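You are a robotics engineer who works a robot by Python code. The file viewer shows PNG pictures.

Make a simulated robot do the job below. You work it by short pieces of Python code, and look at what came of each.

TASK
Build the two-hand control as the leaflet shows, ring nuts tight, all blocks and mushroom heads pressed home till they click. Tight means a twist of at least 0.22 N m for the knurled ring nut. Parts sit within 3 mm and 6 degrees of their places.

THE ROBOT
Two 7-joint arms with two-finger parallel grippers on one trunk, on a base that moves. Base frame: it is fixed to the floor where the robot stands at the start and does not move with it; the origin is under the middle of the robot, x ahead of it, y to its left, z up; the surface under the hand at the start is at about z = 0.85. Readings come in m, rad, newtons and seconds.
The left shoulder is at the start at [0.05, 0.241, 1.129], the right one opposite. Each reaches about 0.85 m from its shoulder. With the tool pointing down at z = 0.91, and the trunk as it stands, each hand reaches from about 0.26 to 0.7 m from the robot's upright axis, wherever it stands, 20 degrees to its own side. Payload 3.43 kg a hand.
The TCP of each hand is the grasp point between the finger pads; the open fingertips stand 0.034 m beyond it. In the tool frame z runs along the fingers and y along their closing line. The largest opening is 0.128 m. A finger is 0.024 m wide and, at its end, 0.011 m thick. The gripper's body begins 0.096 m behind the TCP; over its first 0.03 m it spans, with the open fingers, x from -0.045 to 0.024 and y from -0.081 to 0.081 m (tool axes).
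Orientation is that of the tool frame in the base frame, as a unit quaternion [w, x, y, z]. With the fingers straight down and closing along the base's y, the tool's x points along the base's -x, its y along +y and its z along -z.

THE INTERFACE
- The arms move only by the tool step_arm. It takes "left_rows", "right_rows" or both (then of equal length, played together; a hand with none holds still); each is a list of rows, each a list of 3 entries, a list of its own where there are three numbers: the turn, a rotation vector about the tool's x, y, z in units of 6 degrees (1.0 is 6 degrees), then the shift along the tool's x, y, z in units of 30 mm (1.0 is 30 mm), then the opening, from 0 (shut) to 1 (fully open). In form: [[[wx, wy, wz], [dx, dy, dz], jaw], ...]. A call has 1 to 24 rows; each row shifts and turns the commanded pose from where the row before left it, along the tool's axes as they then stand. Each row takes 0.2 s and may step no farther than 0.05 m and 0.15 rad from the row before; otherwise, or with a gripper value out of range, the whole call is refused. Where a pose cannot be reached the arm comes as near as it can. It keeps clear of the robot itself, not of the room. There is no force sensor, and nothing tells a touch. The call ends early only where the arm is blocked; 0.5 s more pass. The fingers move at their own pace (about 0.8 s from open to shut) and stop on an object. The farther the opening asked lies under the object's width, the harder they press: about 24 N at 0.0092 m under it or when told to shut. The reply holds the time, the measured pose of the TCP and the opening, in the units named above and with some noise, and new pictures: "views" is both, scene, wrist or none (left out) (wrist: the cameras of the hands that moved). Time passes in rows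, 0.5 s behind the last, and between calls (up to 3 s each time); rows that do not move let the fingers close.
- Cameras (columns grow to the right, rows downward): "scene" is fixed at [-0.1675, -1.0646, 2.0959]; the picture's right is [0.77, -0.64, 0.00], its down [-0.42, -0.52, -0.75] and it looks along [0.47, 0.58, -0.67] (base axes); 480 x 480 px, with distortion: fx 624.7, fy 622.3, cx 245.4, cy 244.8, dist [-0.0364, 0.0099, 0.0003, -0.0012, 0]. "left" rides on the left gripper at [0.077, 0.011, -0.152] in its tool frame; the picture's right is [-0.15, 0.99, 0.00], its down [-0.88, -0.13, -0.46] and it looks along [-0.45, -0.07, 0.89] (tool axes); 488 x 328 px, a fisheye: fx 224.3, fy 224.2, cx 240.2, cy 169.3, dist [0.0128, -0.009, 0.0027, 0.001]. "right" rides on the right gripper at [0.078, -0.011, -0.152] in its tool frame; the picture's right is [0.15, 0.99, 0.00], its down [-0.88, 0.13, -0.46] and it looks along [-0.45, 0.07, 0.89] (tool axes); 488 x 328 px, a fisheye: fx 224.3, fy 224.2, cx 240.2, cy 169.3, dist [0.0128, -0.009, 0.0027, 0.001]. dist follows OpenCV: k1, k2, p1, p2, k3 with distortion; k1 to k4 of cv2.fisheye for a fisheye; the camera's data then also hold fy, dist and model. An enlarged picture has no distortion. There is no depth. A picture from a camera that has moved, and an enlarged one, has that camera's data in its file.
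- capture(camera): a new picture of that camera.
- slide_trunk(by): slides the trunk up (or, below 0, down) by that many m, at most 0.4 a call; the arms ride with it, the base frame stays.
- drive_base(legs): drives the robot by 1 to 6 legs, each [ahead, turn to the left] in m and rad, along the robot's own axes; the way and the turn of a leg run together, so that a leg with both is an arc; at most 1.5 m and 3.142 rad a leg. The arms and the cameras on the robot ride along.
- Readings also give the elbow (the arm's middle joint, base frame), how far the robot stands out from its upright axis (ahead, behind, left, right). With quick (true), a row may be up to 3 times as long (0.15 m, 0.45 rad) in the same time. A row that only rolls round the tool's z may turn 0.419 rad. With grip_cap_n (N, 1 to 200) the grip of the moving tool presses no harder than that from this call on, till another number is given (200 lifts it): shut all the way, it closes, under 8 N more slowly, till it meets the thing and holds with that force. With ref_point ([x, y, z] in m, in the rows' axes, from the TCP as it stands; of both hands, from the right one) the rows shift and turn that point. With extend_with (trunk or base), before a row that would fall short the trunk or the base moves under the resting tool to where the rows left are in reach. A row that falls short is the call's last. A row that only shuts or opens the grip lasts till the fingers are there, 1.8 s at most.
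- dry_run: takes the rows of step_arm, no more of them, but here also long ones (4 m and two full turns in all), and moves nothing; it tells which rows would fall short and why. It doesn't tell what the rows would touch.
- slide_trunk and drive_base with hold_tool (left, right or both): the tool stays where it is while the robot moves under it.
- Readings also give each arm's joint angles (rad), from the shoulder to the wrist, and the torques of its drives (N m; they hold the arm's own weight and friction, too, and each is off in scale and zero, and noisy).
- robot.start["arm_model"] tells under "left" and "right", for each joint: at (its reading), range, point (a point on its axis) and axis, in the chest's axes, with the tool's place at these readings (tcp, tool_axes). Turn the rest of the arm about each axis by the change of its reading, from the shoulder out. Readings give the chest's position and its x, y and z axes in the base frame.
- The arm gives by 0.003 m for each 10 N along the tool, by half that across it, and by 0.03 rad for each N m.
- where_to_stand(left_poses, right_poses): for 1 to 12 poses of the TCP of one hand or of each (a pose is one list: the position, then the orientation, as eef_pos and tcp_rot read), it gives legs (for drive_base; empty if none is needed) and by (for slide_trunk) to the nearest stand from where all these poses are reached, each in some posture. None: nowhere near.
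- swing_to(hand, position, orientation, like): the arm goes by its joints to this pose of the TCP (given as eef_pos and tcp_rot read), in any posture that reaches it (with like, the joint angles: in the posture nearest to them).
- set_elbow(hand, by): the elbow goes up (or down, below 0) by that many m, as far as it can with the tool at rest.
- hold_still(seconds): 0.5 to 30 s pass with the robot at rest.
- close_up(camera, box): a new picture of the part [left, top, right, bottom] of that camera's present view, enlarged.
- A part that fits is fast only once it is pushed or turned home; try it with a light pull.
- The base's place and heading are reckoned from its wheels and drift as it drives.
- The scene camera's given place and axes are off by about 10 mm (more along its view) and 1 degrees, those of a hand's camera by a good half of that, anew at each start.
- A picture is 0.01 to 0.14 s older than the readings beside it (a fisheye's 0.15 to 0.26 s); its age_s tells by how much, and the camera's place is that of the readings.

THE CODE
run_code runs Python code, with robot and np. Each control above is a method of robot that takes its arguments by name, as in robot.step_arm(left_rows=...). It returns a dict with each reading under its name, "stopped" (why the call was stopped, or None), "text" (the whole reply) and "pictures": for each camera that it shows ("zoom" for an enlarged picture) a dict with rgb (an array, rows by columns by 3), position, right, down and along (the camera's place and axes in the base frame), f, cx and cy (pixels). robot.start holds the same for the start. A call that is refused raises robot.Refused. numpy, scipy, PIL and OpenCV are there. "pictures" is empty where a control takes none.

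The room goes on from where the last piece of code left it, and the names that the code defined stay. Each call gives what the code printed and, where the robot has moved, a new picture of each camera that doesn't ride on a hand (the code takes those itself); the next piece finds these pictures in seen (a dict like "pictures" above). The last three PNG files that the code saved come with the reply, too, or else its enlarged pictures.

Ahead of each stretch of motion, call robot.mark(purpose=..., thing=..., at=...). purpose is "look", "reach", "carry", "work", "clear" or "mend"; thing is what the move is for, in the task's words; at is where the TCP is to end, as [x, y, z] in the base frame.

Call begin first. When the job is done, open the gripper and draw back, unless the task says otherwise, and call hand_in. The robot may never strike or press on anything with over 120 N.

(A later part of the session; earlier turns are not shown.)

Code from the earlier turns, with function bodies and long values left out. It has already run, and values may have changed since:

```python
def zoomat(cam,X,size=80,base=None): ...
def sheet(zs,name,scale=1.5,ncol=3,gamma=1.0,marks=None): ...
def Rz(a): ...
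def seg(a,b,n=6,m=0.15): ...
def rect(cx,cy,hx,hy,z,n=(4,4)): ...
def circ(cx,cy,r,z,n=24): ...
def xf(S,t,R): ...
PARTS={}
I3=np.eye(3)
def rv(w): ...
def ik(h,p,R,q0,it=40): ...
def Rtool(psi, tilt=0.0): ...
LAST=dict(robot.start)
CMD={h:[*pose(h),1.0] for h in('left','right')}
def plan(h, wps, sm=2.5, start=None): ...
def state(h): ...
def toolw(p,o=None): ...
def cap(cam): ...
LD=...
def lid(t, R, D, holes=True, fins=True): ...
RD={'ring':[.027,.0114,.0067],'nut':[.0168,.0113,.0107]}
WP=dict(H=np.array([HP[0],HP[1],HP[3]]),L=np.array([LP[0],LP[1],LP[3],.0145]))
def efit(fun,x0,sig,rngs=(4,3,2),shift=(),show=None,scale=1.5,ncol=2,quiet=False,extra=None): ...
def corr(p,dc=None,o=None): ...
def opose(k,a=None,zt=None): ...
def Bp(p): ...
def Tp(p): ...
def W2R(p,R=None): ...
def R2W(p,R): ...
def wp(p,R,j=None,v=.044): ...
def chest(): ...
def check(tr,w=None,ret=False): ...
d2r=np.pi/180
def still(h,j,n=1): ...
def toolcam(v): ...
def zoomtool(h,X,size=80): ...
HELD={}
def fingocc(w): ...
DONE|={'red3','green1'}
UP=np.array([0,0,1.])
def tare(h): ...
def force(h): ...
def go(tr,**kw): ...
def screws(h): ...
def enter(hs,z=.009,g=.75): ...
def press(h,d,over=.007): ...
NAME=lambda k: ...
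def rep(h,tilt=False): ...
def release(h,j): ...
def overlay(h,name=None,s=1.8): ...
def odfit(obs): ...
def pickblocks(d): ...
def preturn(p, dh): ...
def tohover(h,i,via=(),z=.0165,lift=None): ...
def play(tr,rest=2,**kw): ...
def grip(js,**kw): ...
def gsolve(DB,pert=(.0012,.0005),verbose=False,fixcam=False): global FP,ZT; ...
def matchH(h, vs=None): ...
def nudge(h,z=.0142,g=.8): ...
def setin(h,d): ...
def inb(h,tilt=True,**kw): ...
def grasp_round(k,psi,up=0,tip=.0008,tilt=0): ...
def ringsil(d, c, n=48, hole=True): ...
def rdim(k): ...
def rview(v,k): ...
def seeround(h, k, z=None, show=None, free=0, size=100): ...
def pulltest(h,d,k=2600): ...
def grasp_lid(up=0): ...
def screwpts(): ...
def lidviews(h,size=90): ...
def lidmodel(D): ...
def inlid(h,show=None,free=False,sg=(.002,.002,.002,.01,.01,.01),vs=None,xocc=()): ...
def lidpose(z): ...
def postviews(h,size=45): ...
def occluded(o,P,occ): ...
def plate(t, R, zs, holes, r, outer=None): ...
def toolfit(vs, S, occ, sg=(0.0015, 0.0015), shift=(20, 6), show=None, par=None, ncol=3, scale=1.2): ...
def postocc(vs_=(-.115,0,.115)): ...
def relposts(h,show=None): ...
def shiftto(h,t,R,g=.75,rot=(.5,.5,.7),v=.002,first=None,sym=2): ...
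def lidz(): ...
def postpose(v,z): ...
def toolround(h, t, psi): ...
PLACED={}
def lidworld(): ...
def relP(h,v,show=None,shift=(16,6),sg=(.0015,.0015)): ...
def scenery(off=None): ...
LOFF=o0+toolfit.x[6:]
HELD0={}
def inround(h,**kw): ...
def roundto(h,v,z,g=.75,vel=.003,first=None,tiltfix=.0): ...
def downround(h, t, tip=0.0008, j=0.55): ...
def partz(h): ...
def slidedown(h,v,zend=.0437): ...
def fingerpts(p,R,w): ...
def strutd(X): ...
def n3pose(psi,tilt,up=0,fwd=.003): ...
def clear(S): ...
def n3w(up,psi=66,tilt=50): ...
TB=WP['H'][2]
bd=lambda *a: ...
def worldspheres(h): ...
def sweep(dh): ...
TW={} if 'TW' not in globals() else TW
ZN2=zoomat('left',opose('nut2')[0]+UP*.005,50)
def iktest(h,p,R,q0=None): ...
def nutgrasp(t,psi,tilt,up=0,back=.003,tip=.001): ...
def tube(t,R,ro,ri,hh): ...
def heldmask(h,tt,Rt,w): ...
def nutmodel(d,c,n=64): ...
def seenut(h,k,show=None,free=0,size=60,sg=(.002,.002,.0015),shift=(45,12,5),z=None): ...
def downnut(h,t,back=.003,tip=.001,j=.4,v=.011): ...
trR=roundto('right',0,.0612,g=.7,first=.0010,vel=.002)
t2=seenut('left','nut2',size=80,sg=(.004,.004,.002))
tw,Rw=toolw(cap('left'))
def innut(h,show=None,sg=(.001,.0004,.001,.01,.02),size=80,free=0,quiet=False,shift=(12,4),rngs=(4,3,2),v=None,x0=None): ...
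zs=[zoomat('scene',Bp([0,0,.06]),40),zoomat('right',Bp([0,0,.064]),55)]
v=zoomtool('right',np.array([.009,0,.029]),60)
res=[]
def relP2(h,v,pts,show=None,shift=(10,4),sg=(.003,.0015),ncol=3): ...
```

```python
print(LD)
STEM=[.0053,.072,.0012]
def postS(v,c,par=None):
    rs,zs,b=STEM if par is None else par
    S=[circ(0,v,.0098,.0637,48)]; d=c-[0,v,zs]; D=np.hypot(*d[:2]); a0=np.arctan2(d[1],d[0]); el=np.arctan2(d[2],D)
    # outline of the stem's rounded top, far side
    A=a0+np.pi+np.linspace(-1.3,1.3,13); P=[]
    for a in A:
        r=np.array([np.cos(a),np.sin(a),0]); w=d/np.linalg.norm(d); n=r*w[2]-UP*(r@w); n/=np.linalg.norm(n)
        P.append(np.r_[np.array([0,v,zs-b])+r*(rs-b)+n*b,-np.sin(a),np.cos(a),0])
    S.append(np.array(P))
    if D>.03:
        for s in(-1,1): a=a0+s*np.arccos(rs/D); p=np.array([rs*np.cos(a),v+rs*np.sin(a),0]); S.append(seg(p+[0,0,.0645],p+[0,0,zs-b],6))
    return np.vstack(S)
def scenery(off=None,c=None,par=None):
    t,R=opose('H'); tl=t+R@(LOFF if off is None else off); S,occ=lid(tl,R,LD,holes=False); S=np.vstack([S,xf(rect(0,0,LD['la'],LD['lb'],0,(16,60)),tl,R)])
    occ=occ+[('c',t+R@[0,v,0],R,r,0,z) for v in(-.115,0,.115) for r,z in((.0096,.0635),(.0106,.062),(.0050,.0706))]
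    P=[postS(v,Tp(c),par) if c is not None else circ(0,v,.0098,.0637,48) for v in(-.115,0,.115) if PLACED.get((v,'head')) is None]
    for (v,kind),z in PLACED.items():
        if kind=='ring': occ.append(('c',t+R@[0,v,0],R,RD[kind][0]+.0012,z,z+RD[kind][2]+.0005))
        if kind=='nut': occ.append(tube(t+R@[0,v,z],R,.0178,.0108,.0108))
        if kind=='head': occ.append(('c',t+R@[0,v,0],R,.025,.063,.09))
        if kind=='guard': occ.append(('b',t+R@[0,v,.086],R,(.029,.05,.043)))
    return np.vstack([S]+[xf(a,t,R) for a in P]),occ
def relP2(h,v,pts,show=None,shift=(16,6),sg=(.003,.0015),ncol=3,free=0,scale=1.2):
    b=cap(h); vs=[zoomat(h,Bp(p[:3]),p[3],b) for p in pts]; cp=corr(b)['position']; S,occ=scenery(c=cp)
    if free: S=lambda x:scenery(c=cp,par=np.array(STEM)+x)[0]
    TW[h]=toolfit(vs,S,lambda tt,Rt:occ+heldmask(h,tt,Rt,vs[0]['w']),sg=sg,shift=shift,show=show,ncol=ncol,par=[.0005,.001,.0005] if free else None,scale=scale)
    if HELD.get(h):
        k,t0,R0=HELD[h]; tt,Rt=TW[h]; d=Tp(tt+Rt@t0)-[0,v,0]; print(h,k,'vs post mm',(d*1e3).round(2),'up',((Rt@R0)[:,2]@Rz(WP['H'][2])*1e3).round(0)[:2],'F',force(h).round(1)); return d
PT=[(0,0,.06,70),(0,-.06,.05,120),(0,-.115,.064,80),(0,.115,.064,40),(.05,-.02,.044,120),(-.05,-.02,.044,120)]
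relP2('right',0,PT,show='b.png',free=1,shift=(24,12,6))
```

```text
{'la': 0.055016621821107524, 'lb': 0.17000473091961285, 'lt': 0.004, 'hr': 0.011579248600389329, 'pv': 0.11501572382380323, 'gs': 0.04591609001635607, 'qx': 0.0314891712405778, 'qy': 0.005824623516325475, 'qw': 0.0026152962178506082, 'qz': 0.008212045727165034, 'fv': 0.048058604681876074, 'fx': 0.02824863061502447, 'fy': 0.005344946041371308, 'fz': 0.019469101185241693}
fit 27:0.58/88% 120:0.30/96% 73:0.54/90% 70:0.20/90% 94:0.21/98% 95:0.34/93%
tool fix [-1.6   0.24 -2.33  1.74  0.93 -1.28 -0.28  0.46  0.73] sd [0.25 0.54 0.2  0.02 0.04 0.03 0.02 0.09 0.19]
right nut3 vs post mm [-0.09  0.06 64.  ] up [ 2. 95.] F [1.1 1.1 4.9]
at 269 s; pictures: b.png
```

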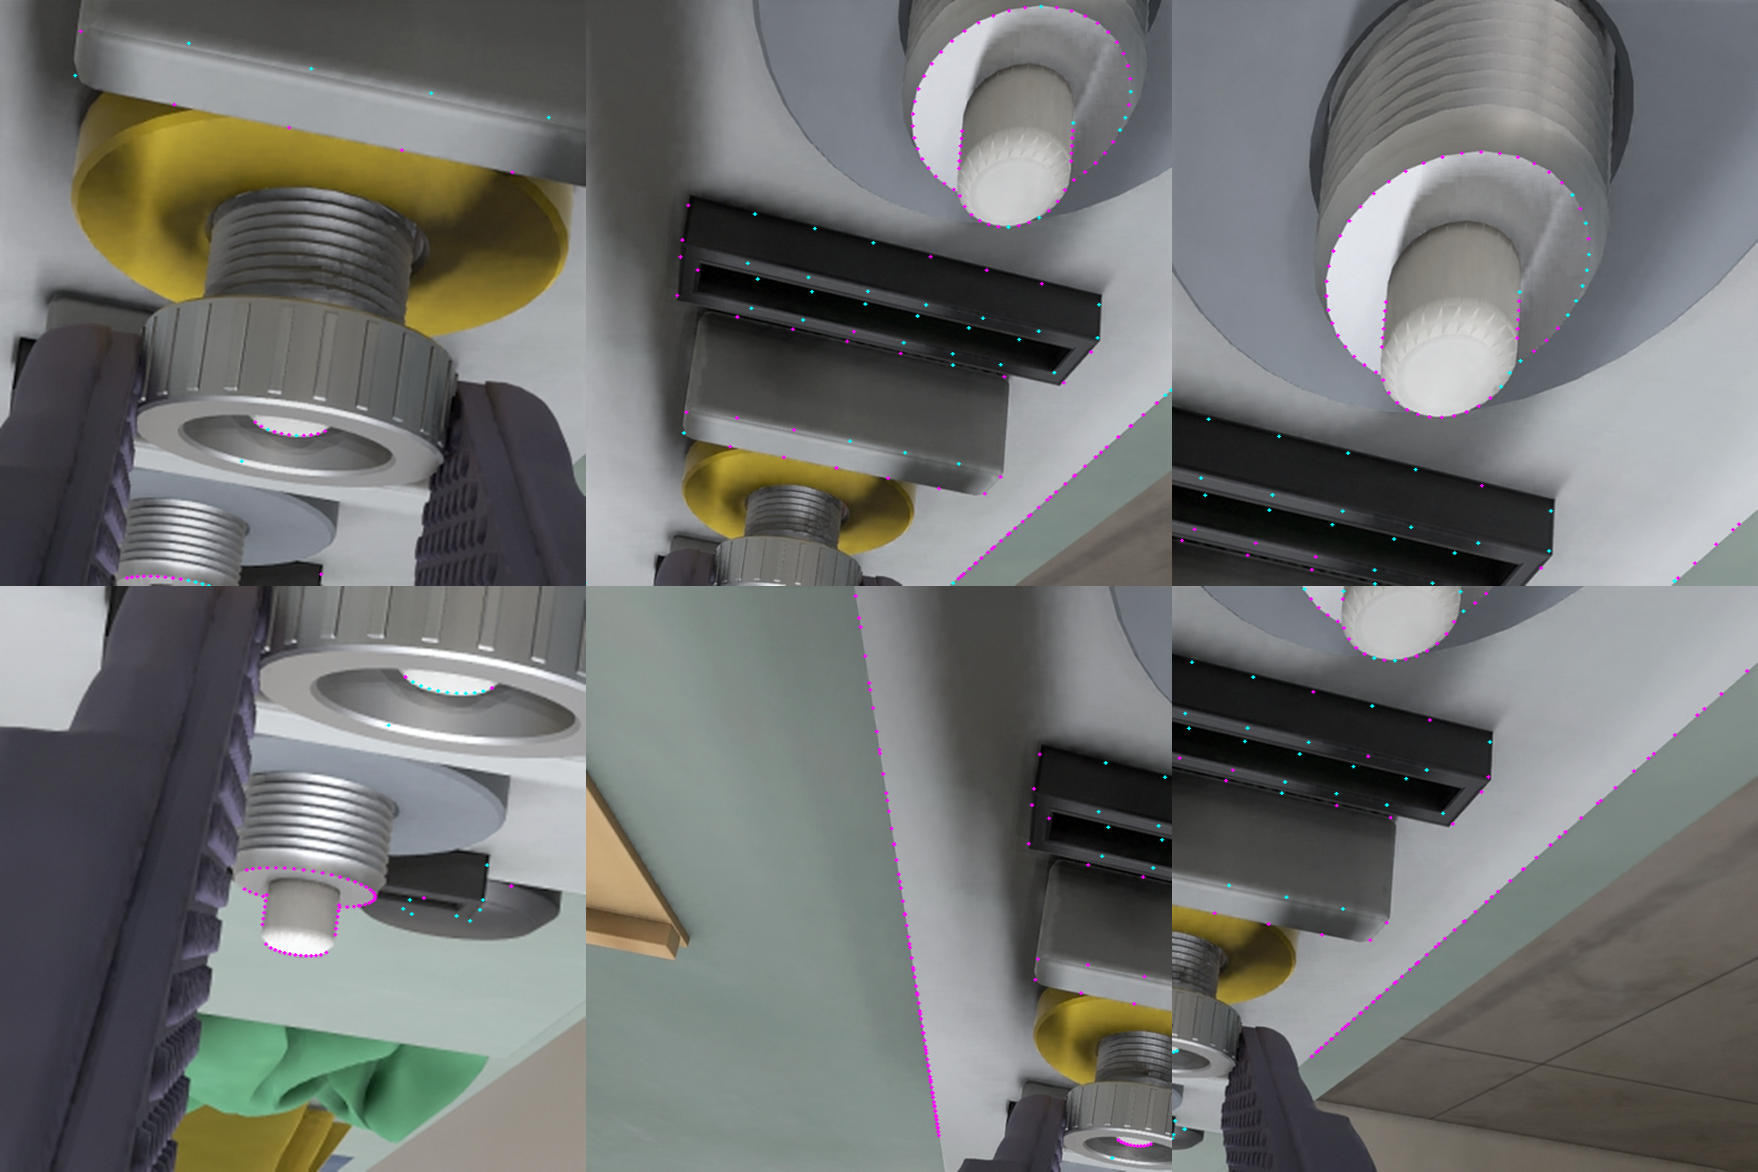

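```python
STEM=[.00503,.0724,.0018]
c=R2W(*CMD['right'][:2])[0]
robot.mark(purpose='clear',thing='ring nut',at=W2R(c+UP*.003)[0].tolist())
play({'right':plan('right',[wp(c+UP*.0028,None,0,.003)],sm=1)+[[W2R(c+UP*.0028)[0],CMD['right'][1],.36]]*3})
state('right'); print(force('right'))
HN=list(HELD['right']); 
v=zoomtool('right',np.array([.009,0,.029]),60); res=[]
for a in(0,.03,.06,.1):
    HELD['right']=['nut3',np.array([.01294,-.0003,.0327]),HELD0['right'][2].copy()]
    innut('right',sg=(.002,.002,.002,.05,.3),shift=(30,16,6),rngs=(5,4,3,2),v=v,x0=np.array([0,0,0,0,a,0,0,0])); res.append(((abs(efit.r[0])<1).sum(),HELD['right']))
HELD['right']=max(res,key=lambda a:a[0])[1]; innut('right',v=v,shift=(),show='a.png')
relP2('right',0,PT,show='b.png',shift=(24,12,6))
```

```text
right p [0.5309 0.1622 0.9445] err mm [-1.31  0.77 -1.34] rot mrad [ 1.7  1.9 -3.1] w 0.0464 q [ 1.36  0.25 -1.51  1.97  1.37 -0.78  0.01] tau [12.23 -0.6   6.91  1.5  -0.07  0.93  0.04]
[ 0.2414 -0.876   0.4204]
fit 50:0.32/90%
right nut3 in hand mm [10.56 -0.55 31.29] change [ -2.42  -0.32  -1.36 -20.33  12.26   0.     0.     0.  ] sd [0.14 0.05 0.37 5.87 3.54 0.   0.   0.  ] up [-0.7762 -0.0132 -0.6304] w 0.0464
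fit 51:0.42/90%
right nut3 in hand mm [10.76 -0.65 30.8 ] change [ -2.24  -0.4   -1.83 -16.34  16.33   0.     0.     0.  ] sd [0.14 0.05 0.39 5.72 3.37 0.   0.   0.  ] up [-0.7787 -0.0106 -0.6272] w 0.0464
fit 48:0.35/85%
right nut3 in hand mm [10.1  -0.46 31.91] change [ -2.94  -0.21  -0.66 -17.68  32.43   0.     0.     0.  ] sd [0.13 0.06 0.39 6.88 2.91 0.   0.   0.  ] up [-0.7887 -0.0113 -0.6146] w 0.0464
fit 46:0.54/73%
right nut3 in hand mm [11.78 -0.59 31.94] change [ -1.48  -0.33  -0.35 -11.87 104.78   0.     0.     0.  ] sd [0.15 0.06 0.41 6.34 2.87 0.   0.   0.  ] up [-0.8311 -0.0074 -0.5561] w 0.0464
fit 52:0.30/88%
right nut3 in hand mm [10.73 -0.64 30.84] change [-0.02  0.    0.03 -0.36 -0.97  0.    0.    0.  ] sd [0.12 0.04 0.34 4.9  3.14 0.   0.   0.  ] up [-0.7781 -0.0108 -0.628 ] w 0.0464
fit 43:0.38/83% 125:0.23/92% 77:0.21/90% 74:0.26/91% 89:0.20/95% 87:0.37/90%
tool fix [ 0.01 -0.55 -0.26  0.83  0.25  0.26] sd [0.23 0.51 0.2  0.02 0.04 0.03]
right nut3 vs post mm [-0.32 -0.1  65.85] up [11. 15.] F [ 0.2 -0.9  0.4]
at 271 s; pictures: scene, a.png, b.png
```

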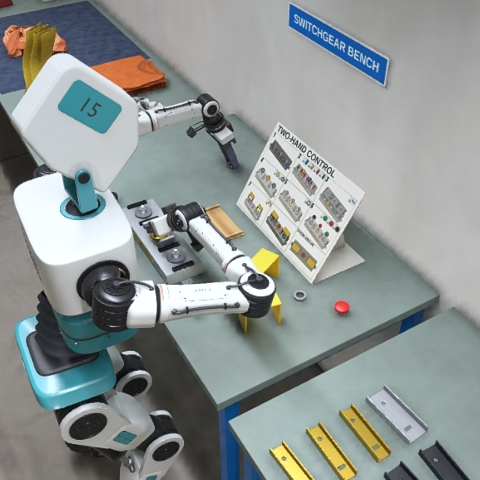

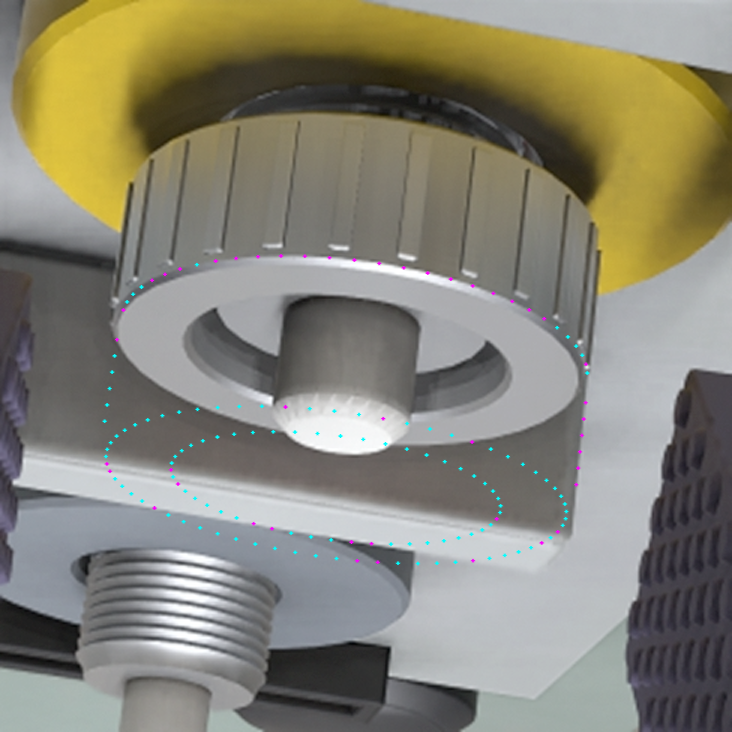

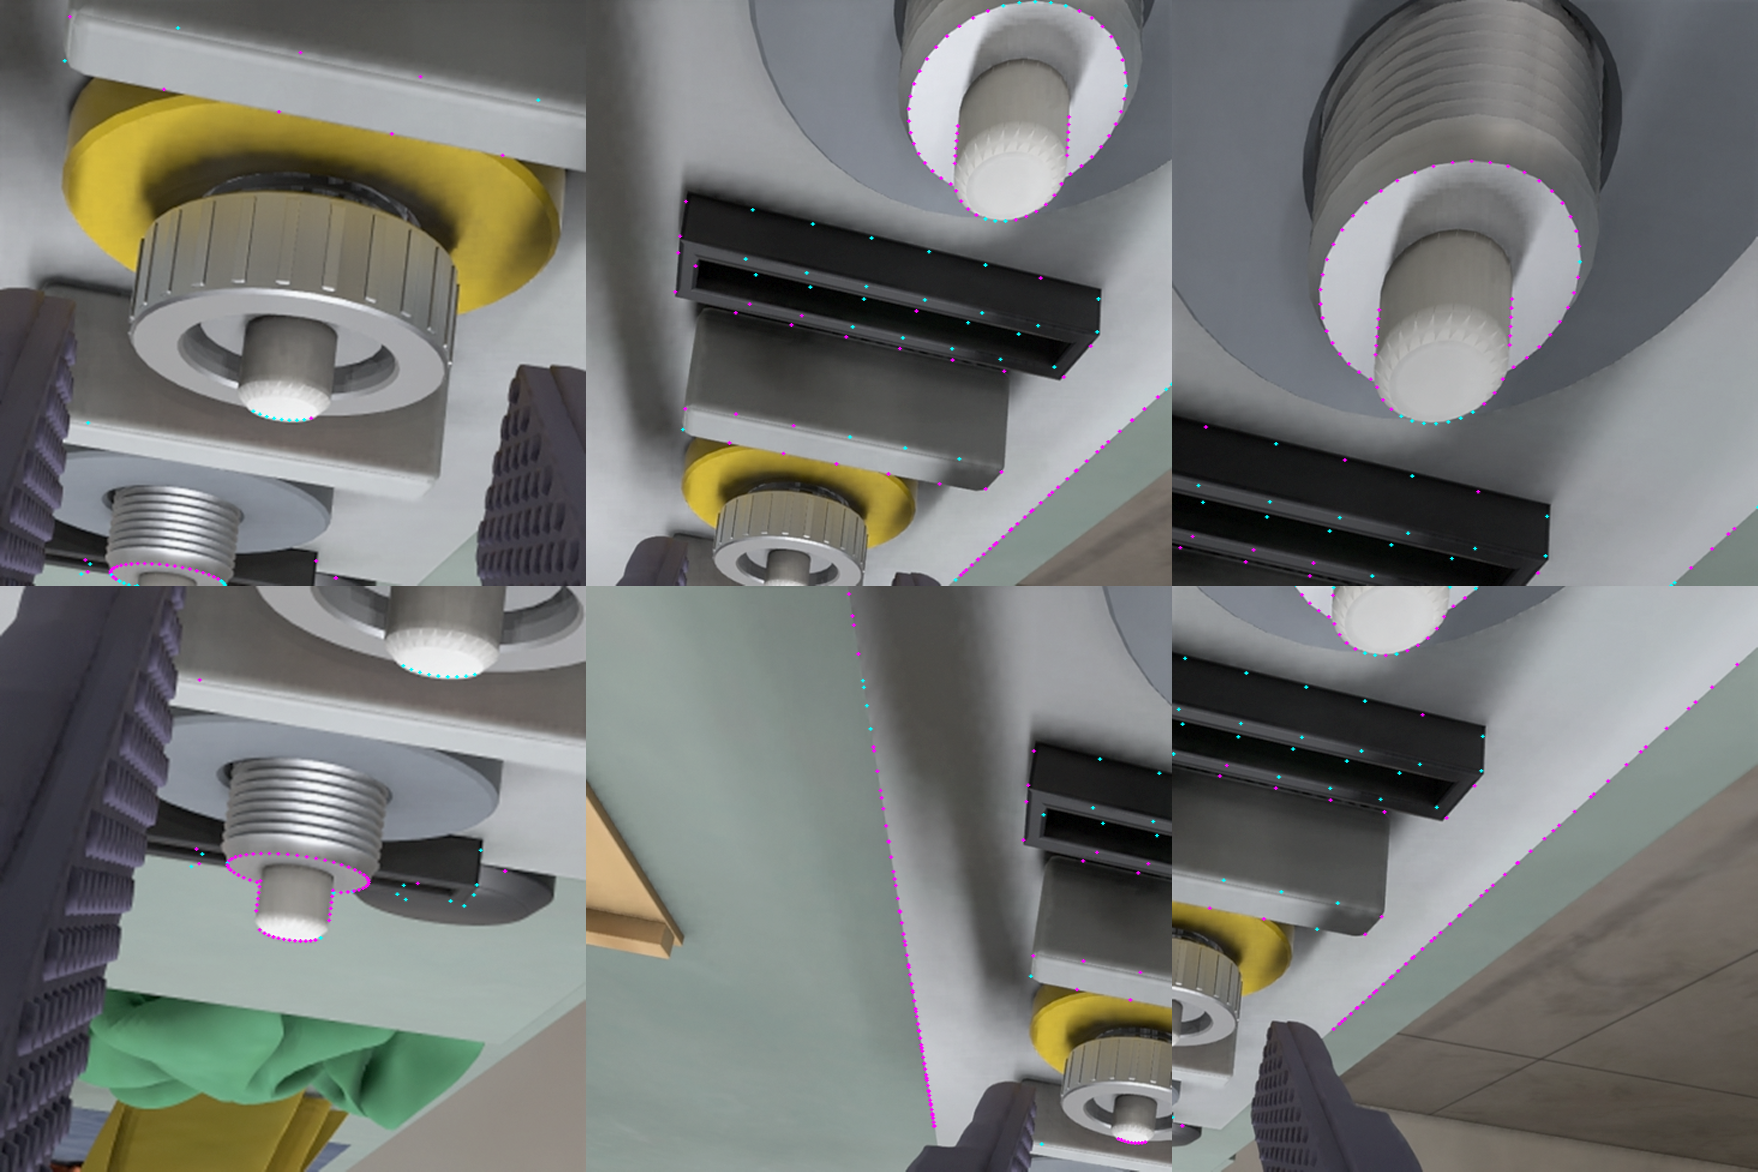

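```python
HELD['right']=None; PLACED[(0,'nut')]=.055
relP2('right',0,PT,shift=(24,12,6))
def camat(v,TWh):
    q=toolcam(v); t,R=TWh; q['position']=t+R@q['position']
    for k in('right','down','along'): q[k]=R@q[k]
    return q
def nutonpost(h,v,z0,show=None,size=60,shift=(30,12,5),sg=(.0005,.0005,.002,.02,.02),hole=True):
    t0=Bp([0,v,z0]); z=zoomat(h,t0+UP*.005,size); c=camat(z,TW[h]); tt,Rt=TW[h]; cl=c['position']-t0; d0=np.array(RD['nut'])
    fo=[('b',tt+Rt@a[1],Rt,np.array(a[3])+.0006) for a in fingocc(z['w'])]+[('c',Bp([0,v,0]),I3,.0054,.06,.0728)]; S=nutmodel(d0,cl); RB=Rz(TB)
    x=efit(lambda x:[(z,c,xf(S,t0+RB@x[:3],rv(RB@[x[3],x[4],0])),fo)],np.zeros(5),sg,shift=shift,show=show)
    print('nut on post',v,'offset',(x[:2]*1e3).round(2),'z',((z0+x[2])*1e3).round(2),'tilt',(x[3:]*1e3).round(0),'sd',(efit.sd*1e3).round(2)); return z0+x[2]
nutonpost('right',0,.055,show='a.png')
```

```text
fit 73:0.45/86% 148:0.25/91% 78:0.24/89% 94:0.37/85% 112:0.30/95% 97:0.31/91%
tool fix [ 0.02 -0.81 -0.06  0.79  0.27  0.24] sd [0.24 0.49 0.18 0.02 0.04 0.03]
fit 105:0.29/91%
nut on post 0 offset [ 0.06 -0.78] z 56.49 tilt [2. 1.] sd [0.05 0.27 0.11 1.78 1.93]
at 271 s; pictures: a.png
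```

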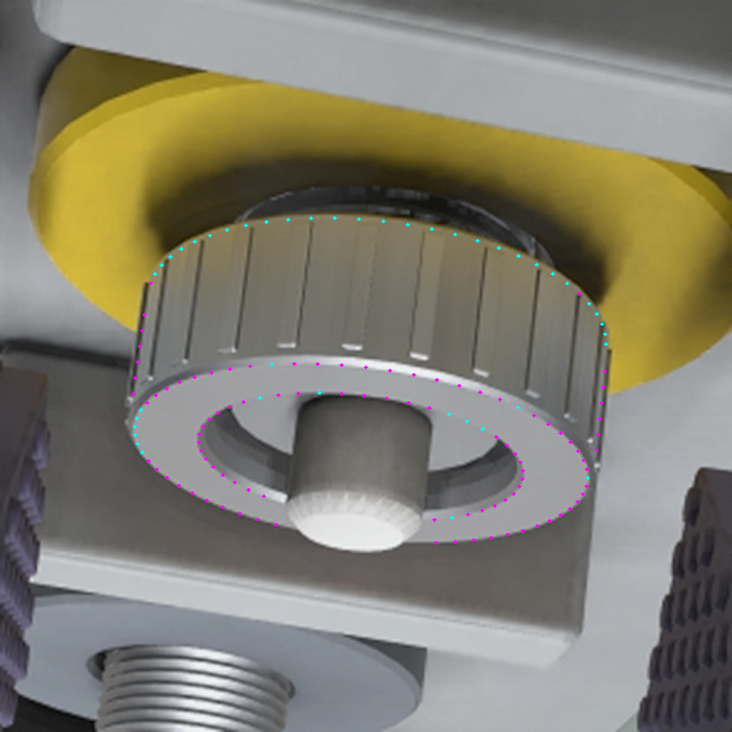

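```python
NP=np.array([.01645,.0118,.0108,.0168,.0169,.0004])  # top outer r, top inner r, height, bottom r, side r, bottom z
def nutmodel(d,c,n=64,P=None):
    r1,r2,h,r3,r4,zb=NP if P is None else P; C=circ(0,0,r1,h,n); near=((c[:2]-C[:,:2])*C[:,:2]).sum(1)>0
    S=[C[~near],circ(0,0,r2,h,n*3//4)]
    S.append(circ(0,0,r1+NQ[0],h-NQ[0],n)[near])
    S.append(circ(0,0,r3,zb,n)[near]); D=np.hypot(*c[:2]); a0=np.arctan2(c[1],c[0])
    if D>.05:
        for s in(-1,1): a=a0+s*np.arccos(r4/D); p=r4*np.array([np.cos(a),np.sin(a),0]); S.append(seg(p+[0,0,.001],p+[0,0,h-.001],6))
    return np.vstack(S)
NQ=[.0003]
t0=Bp([0,0,.0563]); z=zoomat('right',t0+UP*.005,50); c=camat(z,TW['right']); cl=c['position']-t0; fo=[('c',Bp([0,0,0]),I3,.0054,.06,.0728)]
tb=opose('nut2')[0]; c2=corr(ZN2); cl2=c2['position']-tb
def fN(x):
    NQ[0]=.0003+x[11]; P=NP+x[:6]
    return [(z,c,xf(nutmodel(None,cl,P=P),t0+bd(x[6],0,x[7]),I3),fo),(ZN2,c2,xf(nutmodel(None,cl2,P=P),tb+x[8:11],I3),[])]
x=efit(fN,np.r_[np.zeros(8),Bp([.388,.2566,0])-tb,0],[.0003,.0003,.0003,.0003,.0003,0,.0003,.001,.003,.003,.001,.0003],shift=(20,6),show='a.png'); print((x*1e3).round(2),(efit.sd*1e3).round(2))
```

```text
fit 101:0.16/94% 131:0.16/96%
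[ 0.14  0.06 -0.06  0.03 -0.02  0.    0.02 -0.12  5.37 -1.9  -0.77  0.1 ] [0.03 0.02 0.1  0.06 0.04 0.   0.02 0.1  0.08 0.03 0.3  0.02]
at 271 s; pictures: a.png
```

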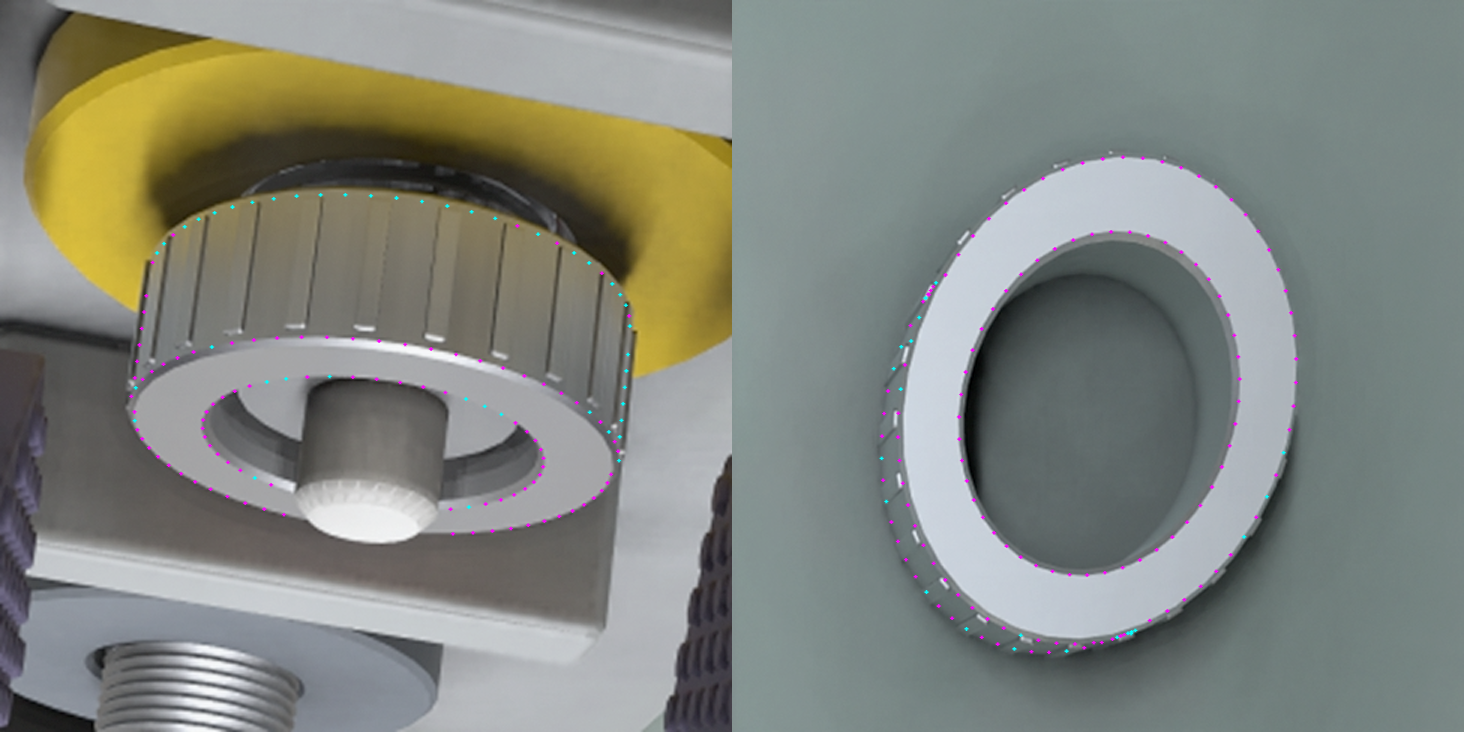

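```python
NP=np.array([.0166,.01188,.011,.0170,.0170,.0004]); NQ[0]=.0004; RD['nut']=[.017,.0115,.011]; PLACED[(0,'nut')]=.0559
HELD['left']=[HELD0['left'][0],HELD['left'][1],HELD0['left'][2].copy()]; innut('left',show='a.png',sg=(.001,.0004,.001,.005,.01))
o,Rb=chest()
def chain(h,poses,q=None):
    q=np.array(LAST[h+'_joint angles']) if q is None else q; st=CMD[h]; tr=plan(h,[wp(p,R) for p,R in poses]); em=0
    for p,R,j in tr: q,e=ik(h,Rb.T@(p-o),Rb.T@R,q); em=max(em,e)
    return q.round(2),round(em,4)
for h,v,ps in(('left',.115,(0,)),('left',0,(0,)),('right',-.115,(90,))):
    for a in(-30,0,30): print(h,v,ps[0]+a,chain(h,[(Bp([0,v,.09]),Rtool(TB+(ps[0]+a)*d2r))]))
for psi in(90,45,0,-45): print('nut1',psi,chain('right',[grasp_round('nut1',psi,up=.1)]))
for psi in(60,90,110,130): print('left place',psi,chain('left',[toolround('left',Bp([.2,.2,.1]),psi/2),toolround('left',Bp([0,.115,.06]),psi)]))
```

```text
fit 121:0.21/93%
left nut2 in hand mm [10.94 -0.07 38.09] change [-0.66 -0.13  2.   -1.31  0.83  0.    0.    0.  ] sd [0.1  0.04 0.26 3.37 3.23 0.   0.   0.  ] up [-0.3412  0.0031 -0.94  ] w 0.0319
left 0.115 -30 (array([ 1.63,  1.43, -1.47,  2.38,  1.7 , -1.68,  0.48]), np.float64(0.0))
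left 0.115 0 (array([ 1.64,  1.43, -1.47,  2.38,  1.7 , -1.68,  1.  ]), np.float64(0.0))
left 0.115 30 (array([ 1.64,  1.43, -1.47,  2.38,  1.7 , -1.68,  1.53]), np.float64(0.0))
left 0 -30 (array([ 1.65,  0.98, -1.48,  2.39,  1.71, -1.64,  0.93]), np.float64(0.0))
left 0 0 (array([ 1.64,  0.98, -1.48,  2.39,  1.71, -1.65,  1.45]), np.float64(0.0))
left 0 30 (array([ 1.64,  0.98, -1.47,  2.39,  1.71, -1.65,  1.97]), np.float64(0.0))
right -0.115 60 (array([ 1.73, -0.02, -1.57,  1.78,  1.73, -1.53,  0.71]), np.float64(0.0))
right -0.115 90 (array([ 1.76, -0.02, -1.6 ,  1.78,  1.75, -1.5 ,  0.18]), np.float64(0.0))
right -0.115 120 (array([ 1.77, -0.02, -1.6 ,  1.78,  1.76, -1.49, -0.34]), np.float64(0.0))
nut1 90 (array([ 1.75,  0.5 , -1.6 ,  1.25,  1.71, -1.68, -0.85]), np.float64(0.0))
nut1 45 (array([ 1.76,  0.5 , -1.61,  1.25,  1.72, -1.67, -0.07]), np.float64(0.0))
nut1 0 (array([ 1.74,  0.5 , -1.58,  1.25,  1.69, -1.69,  0.72]), np.float64(0.0))
nut1 -45 (array([ 1.68,  0.5 , -1.47,  1.25,  1.62, -1.74,  1.51]), np.float64(0.0))
left place 60 (array([ 1.66,  1.19, -1.49,  2.51,  1.51, -1.9 ,  2.37]), np.float64(0.0093))
left place 90 (array([ 1.67,  1.11, -1.52,  2.41,  1.62, -1.97,  2.89]), np.float64(0.0))
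left place 110 (array([ 2.56,  0.82, -2.57,  2.29,  1.93, -1.42,  3.  ]), np.float64(0.006))
left place 130 (array([ 2.5 ,  0.86, -2.57,  2.06,  2.07, -1.51,  3.  ]), np.float64(0.0524))
at 271 s; pictures: a.png
```

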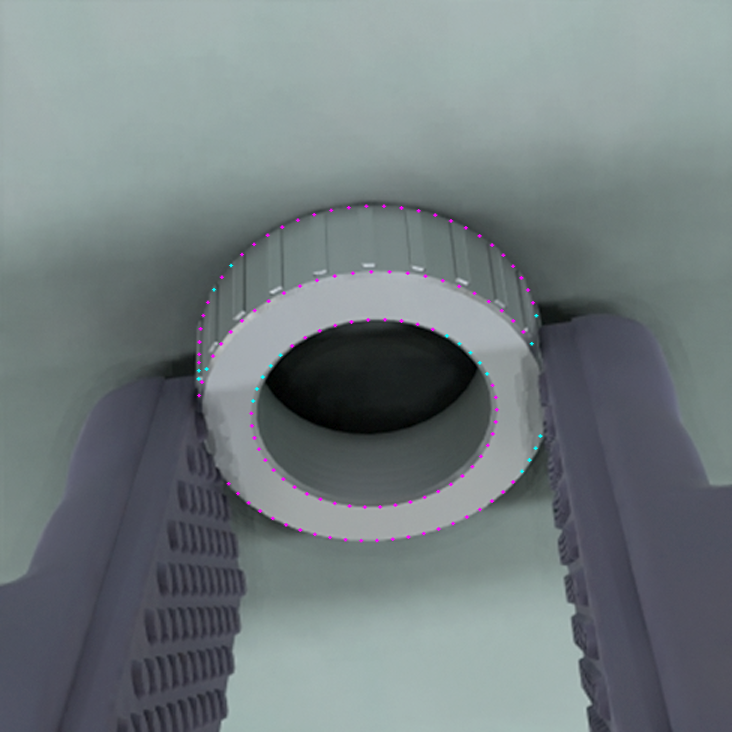

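```python
cL=R2W(*CMD['left'][:2])[0]; cR,RcR=R2W(*CMD['right'][:2])
pL,RL=toolround('left',Bp([0,.115,.080]),-88); pR,RR=grasp_round('nut1',175,up=.022)
Rmid=toolround('left',Bp([0,.115,.080]),-60)[1]
trL=plan('left',[wp(cL+bd(-.008,0,.025),None,None,.02),wp(pL+bd(.13,.04,.025),Rmid),wp(pL+bd(.012,0,.015),RL,None,.035),wp(pL,RL,None,.012)])
trR=plan('right',[wp(cR-RcR[:,2]*.035+UP*.012,None,.38,.025),wp(Bp([.07,-.17,.17]),Rtool(TB+120*d2r,30*d2r),.4),wp(pR+bd(-.025,.03,.10),Rtool(TB+170*d2r,3*d2r),.4),wp(pR+UP*.04,RR,.4),wp(pR,RR,.4,.02)])
tr={'left':trL,'right':trR}; check(tr)
```

```text
rows 20 near: {'left housing': '0.042@16', 'right leaf': '0.047@19', 'right housing': '0.029@0', 'right guard1': '0.029@14'}
left ik err 0.0000 q end [ 1.59  1.66 -1.37  2.28  1.97 -1.51 -0.86] q7 range -0.86 0.01
right ik err 0.0000 q end [ 1.55  0.52 -1.51  1.29  1.54 -1.62 -2.32] q7 range -2.32 0.01
every row is in reach
at 271 s; pictures: scene
```

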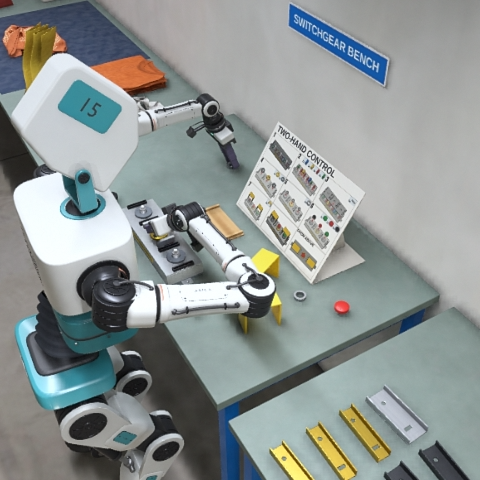

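```python
trR=plan('right',[wp(cR-RcR[:,2]*.035+UP*.012,None,.38,.025),wp(Bp([.07,-.17,.19]),Rtool(TB+120*d2r,30*d2r),.4),wp(pR+bd(-.015,.01,.125),Rtool(TB+170*d2r,3*d2r),.4),wp(pR+UP*.04,RR,.4,.035),wp(pR,RR,.4,.02)])
tr={'left':trL,'right':trR}; check(tr)
robot.mark(purpose='carry',thing='ring nut',at=W2R(pL)[0].tolist())
play(tr); state('left'); state('right'); tare('left'); tare('right')
innut('left',sg=(.001,.0004,.001,.005,.02))
PL=[(0,.115,.064,70),(0,.165,.05,110),(0,.06,.05,100),(0,0,.06,70),(.05,.13,.044,110),(-.05,.13,.044,110)]
relP2('left',.115,PL,show='a.png',sg=(.002,.0015))
t3=seenut('right','nut1',show='b.png',size=80,sg=(.004,.004,.002)); tw,Rw=toolw(cap('right')); print((tw+Rw[:,2]*.034-t3)@Rz(TB)*1e3)
```

```text
rows 21 near: {'left housing': '0.042@16', 'right leaf': '0.047@20', 'right housing': '0.029@0', 'right guard1': '0.046@16'}
left ik err 0.0000 q end [ 1.59  1.66 -1.37  2.28  1.97 -1.51 -0.86] q7 range -0.86 0.01
right ik err 0.0000 q end [ 1.54  0.52 -1.49  1.29  1.53 -1.62 -2.32] q7 range -2.32 0.01
every row is in reach
left p [0.5516 0.2959 0.9706] err mm [-0.69  0.34  0.15] rot mrad [ 0.2 -0.2  3. ] w 0.0319 q [ 1.6   1.67 -1.35  2.28  1.99 -1.53 -0.84] tau [ 4.43 -0.43  5.19 -0.77  0.27  0.2  -0.07]
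right p [ 0.7076 -0.2413  0.9065] err mm [-0.77 -0.27 -1.29] rot mrad [-1.8  3.4  1.9] w 0.0502 q [ 1.59  0.51 -1.55  1.29  1.58 -1.6  -2.32] tau [16.26  0.65  6.18  0.92 -0.05  0.05  0.  ]
fit 126:0.17/96%
left nut2 in hand mm [10.98 -0.06 38.07] change [ 0.05  0.   -0.02 -0.48 -1.73  0.    0.    0.  ] sd [0.1  0.03 0.27 3.29 3.26 0.   0.   0.  ] up [-0.3396  0.0026 -0.9406] w 0.0319
fit 22:0.46/86% 88:0.22/100% 94:0.25/100% 82:0.29/95% 68:0.23/97% 68:0.16/94%
tool fix [-0.88 -2.21  0.36 -0.18 -0.91  0.94] sd [0.63 0.95 0.29 0.04 0.05 0.09]
left nut2 vs post mm [-0.75 -0.66 81.09] up [-3.  2.] F [0. 0. 0.]
fit 136:0.15/94%
nut1 seen at (bench axes) [-0.82 -0.13 -2.21] [0. 0. 0.] sd [0.07 0.02 0.21 0.   0.   0.  ]
[ 0.0035 -0.3413 23.7265]
at 275 s; pictures: scene, a.png, b.png
```

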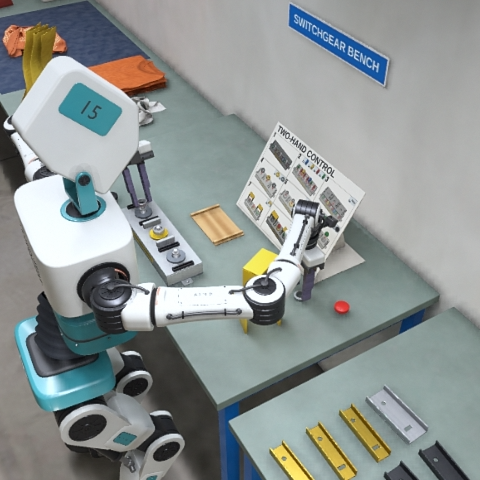

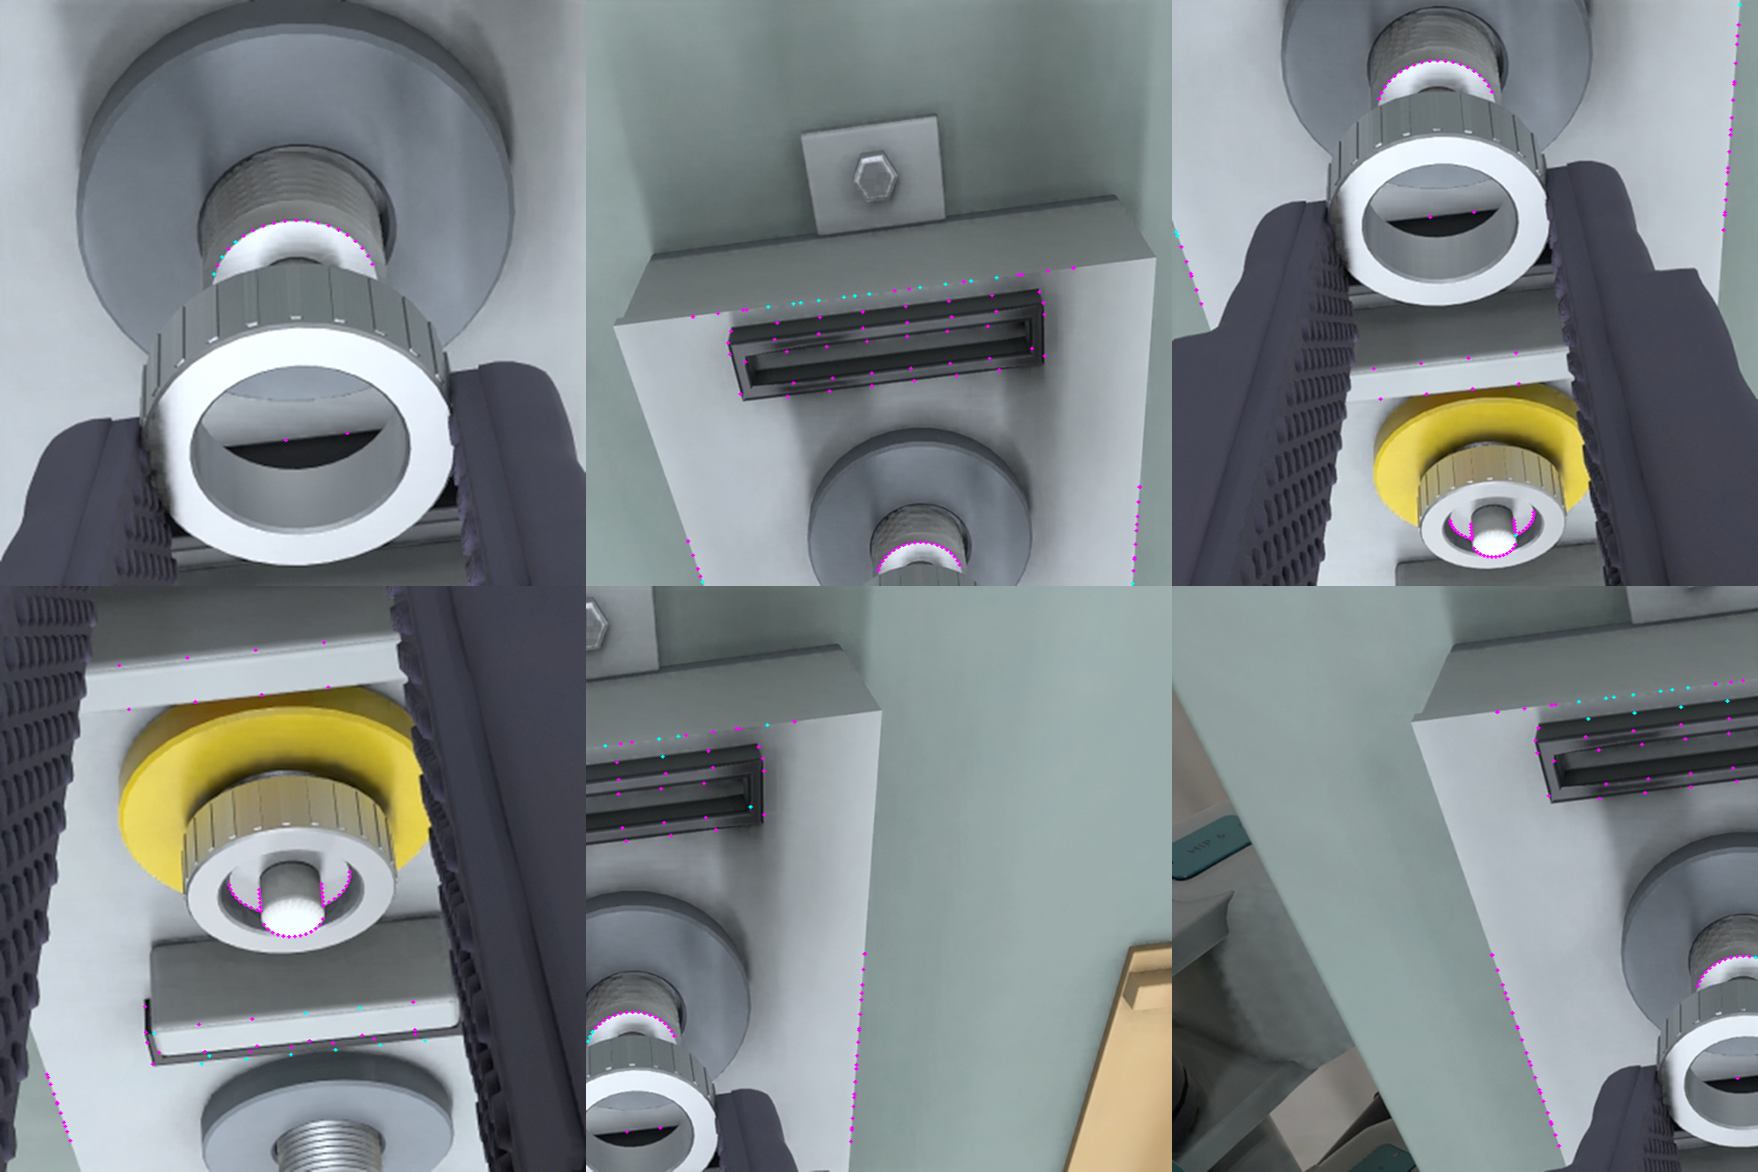

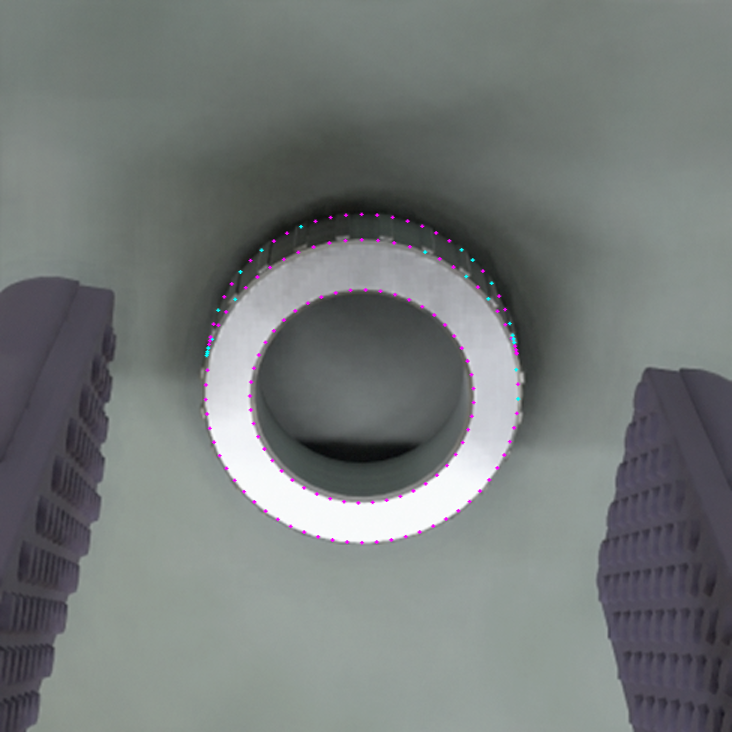

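```python
nutonpost('left',0,.0559,sg=(.002,.002,.002,.002,.002))
robot.mark(purpose='reach',thing='ring nut',at=W2R(grasp_round('nut1',175)[0])[0].tolist())
PARTS['nut1']=t3[:2].copy()
play({'left':roundto('left',.115,.0672),'right':downround('right',t3,tip=.0015,j=.4)})
print(force('right')); t3=seenut('right','nut1',show='b.png',size=80,sg=(.004,.004,.002)); tw,Rw=toolw(cap('right')); print((tw+Rw[:,2]*.034-t3)@Rz(TB)*1e3)
innut('left',sg=(.001,.0004,.001,.005,.02)); relP2('left',.115,PL,show='a.png',sg=(.002,.0015),scale=.9); nutonpost('left',0,.0559,sg=(.002,.002,.002,.002,.002))
```

```text
fit 136:0.22/97%
nut on post 0 offset [ 0.03 -0.21] z 55.71 tilt [-0. -1.] sd [0.03 0.33 0.24 1.64 1.74]
[0.1379 0.1002 0.0792]
fit 137:0.14/97%
nut1 seen at (bench axes) [-0.31 -0.5  -0.29] [0. 0. 0.] sd [0.06 0.02 0.17 0.   0.   0.  ]
[-1.962  -0.6939  4.1283]
fit 126:0.19/98%
left nut2 in hand mm [10.99 -0.06 37.99] change [ 0.01  0.01 -0.07 -0.12  0.07  0.    0.    0.  ] sd [0.1  0.04 0.26 3.26 3.3  0.   0.   0.  ] up [-0.3397  0.0025 -0.9405] w 0.0319
fit 41:0.43/85% 66:0.25/98% 101:0.36/97% 77:0.44/85% 66:0.33/93% 69:0.25/97%
tool fix [ 1.52 -2.48 -0.24  0.27 -0.67  0.28] sd [0.57 0.98 0.33 0.03 0.05 0.08]
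left nut2 vs post mm [ 1.21 -0.78 66.36] up [-2. -1.] F [ 0.5 -0.6 -1.1]
fit 133:0.21/98%
nut on post 0 offset [ 0.02 -0.38] z 55.6 tilt [ 1. -1.] sd [0.03 0.33 0.22 1.61 1.7 ]
at 277 s; pictures: scene, b.png, a.png
```

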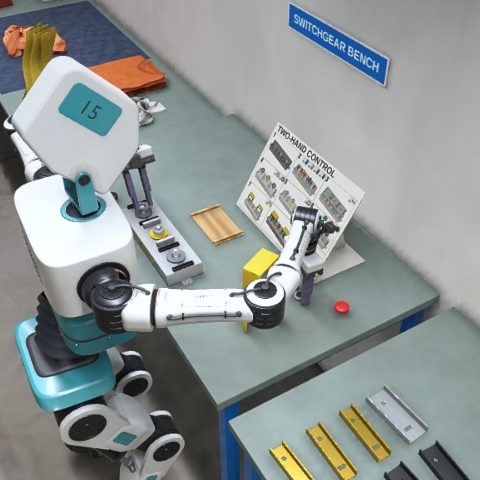

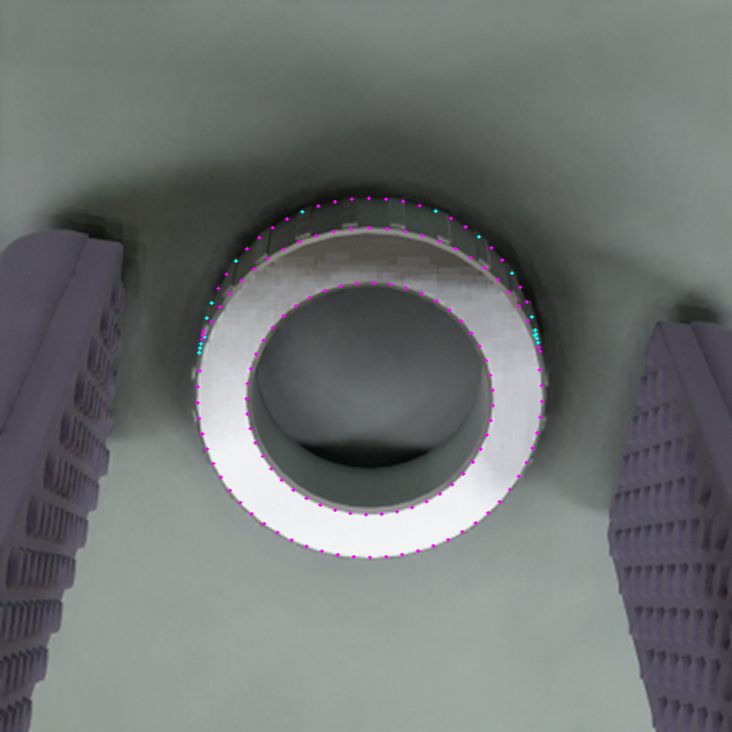

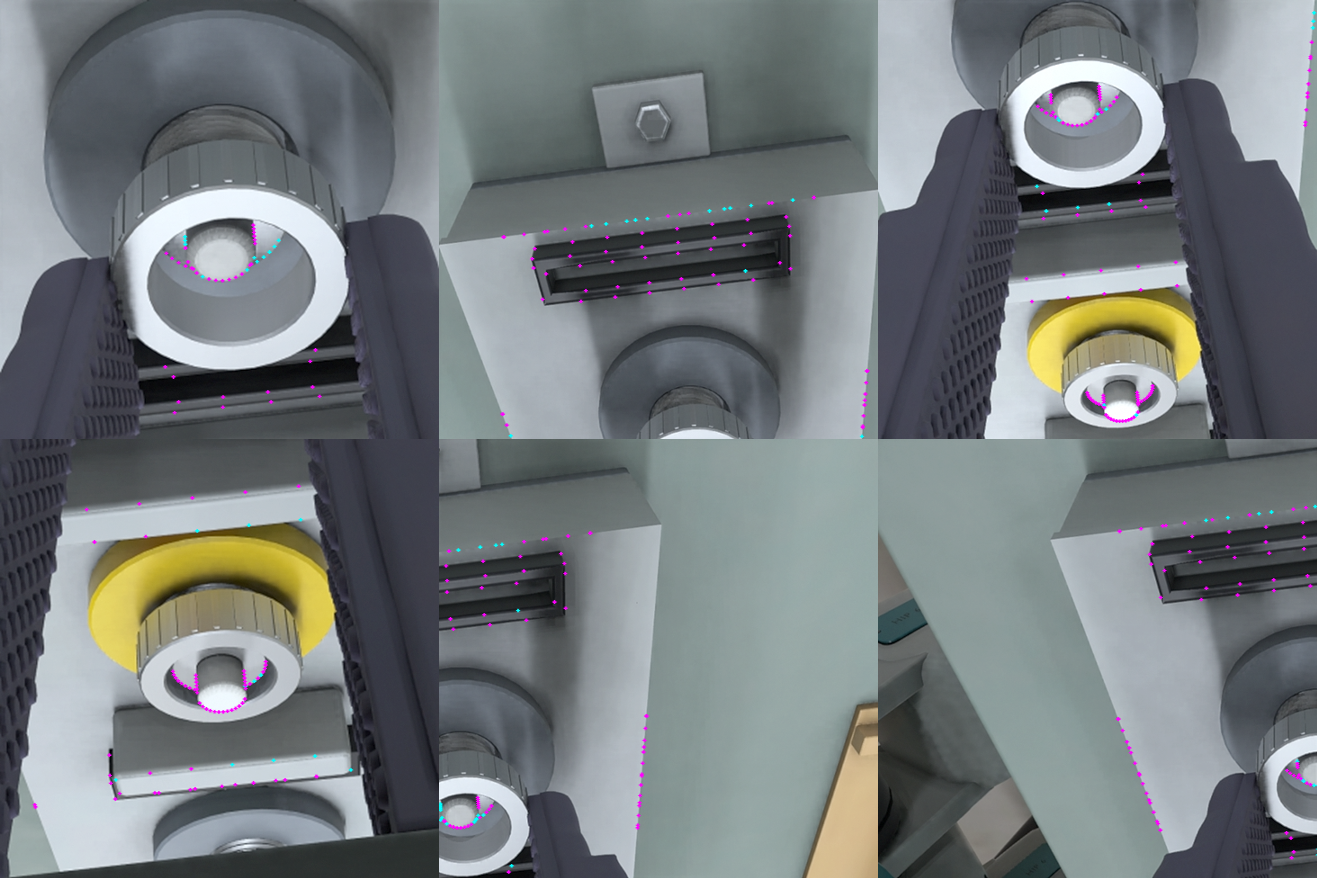

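```python
c=R2W(*CMD['right'][:2])[0]
play({'left':roundto('left',.115,.0658,g=.65,vel=.001),'right':plan('right',[wp(c+bd(.0014,.0005,-.0022),None,.4,.002)],sm=1)})
t3=seenut('right','nut1',size=80,sg=(.004,.004,.002)); tw,Rw=toolw(cap('right')); print((tw+Rw[:,2]*.034-t3)@Rz(TB)*1e3,force('right'))
d=relP2('left',.115,PL,show='a.png',sg=(.002,.0015),scale=.9)
```

```text
fit 131:0.14/97%
nut1 seen at (bench axes) [-1.91  0.57 -0.38] [0. 0. 0.] sd [0.07 0.02 0.17 0.   0.   0.  ]
[ 0.8198 -0.0886  1.2069] [-0.347   0.3709  0.3637]
fit 39:0.42/89% 65:0.33/100% 103:0.31/95% 61:0.55/86% 67:0.35/97% 67:0.26/94%
tool fix [ 1.8  -3.42  0.85  0.08 -1.04 -0.41] sd [0.68 0.97 0.33 0.03 0.05 0.08]
left nut2 vs post mm [ 0.23 -0.19 65.26] up [-3. -0.] F [ 0.2 -0.2 -0.7]
at 278 s; pictures: scene, a.png
```

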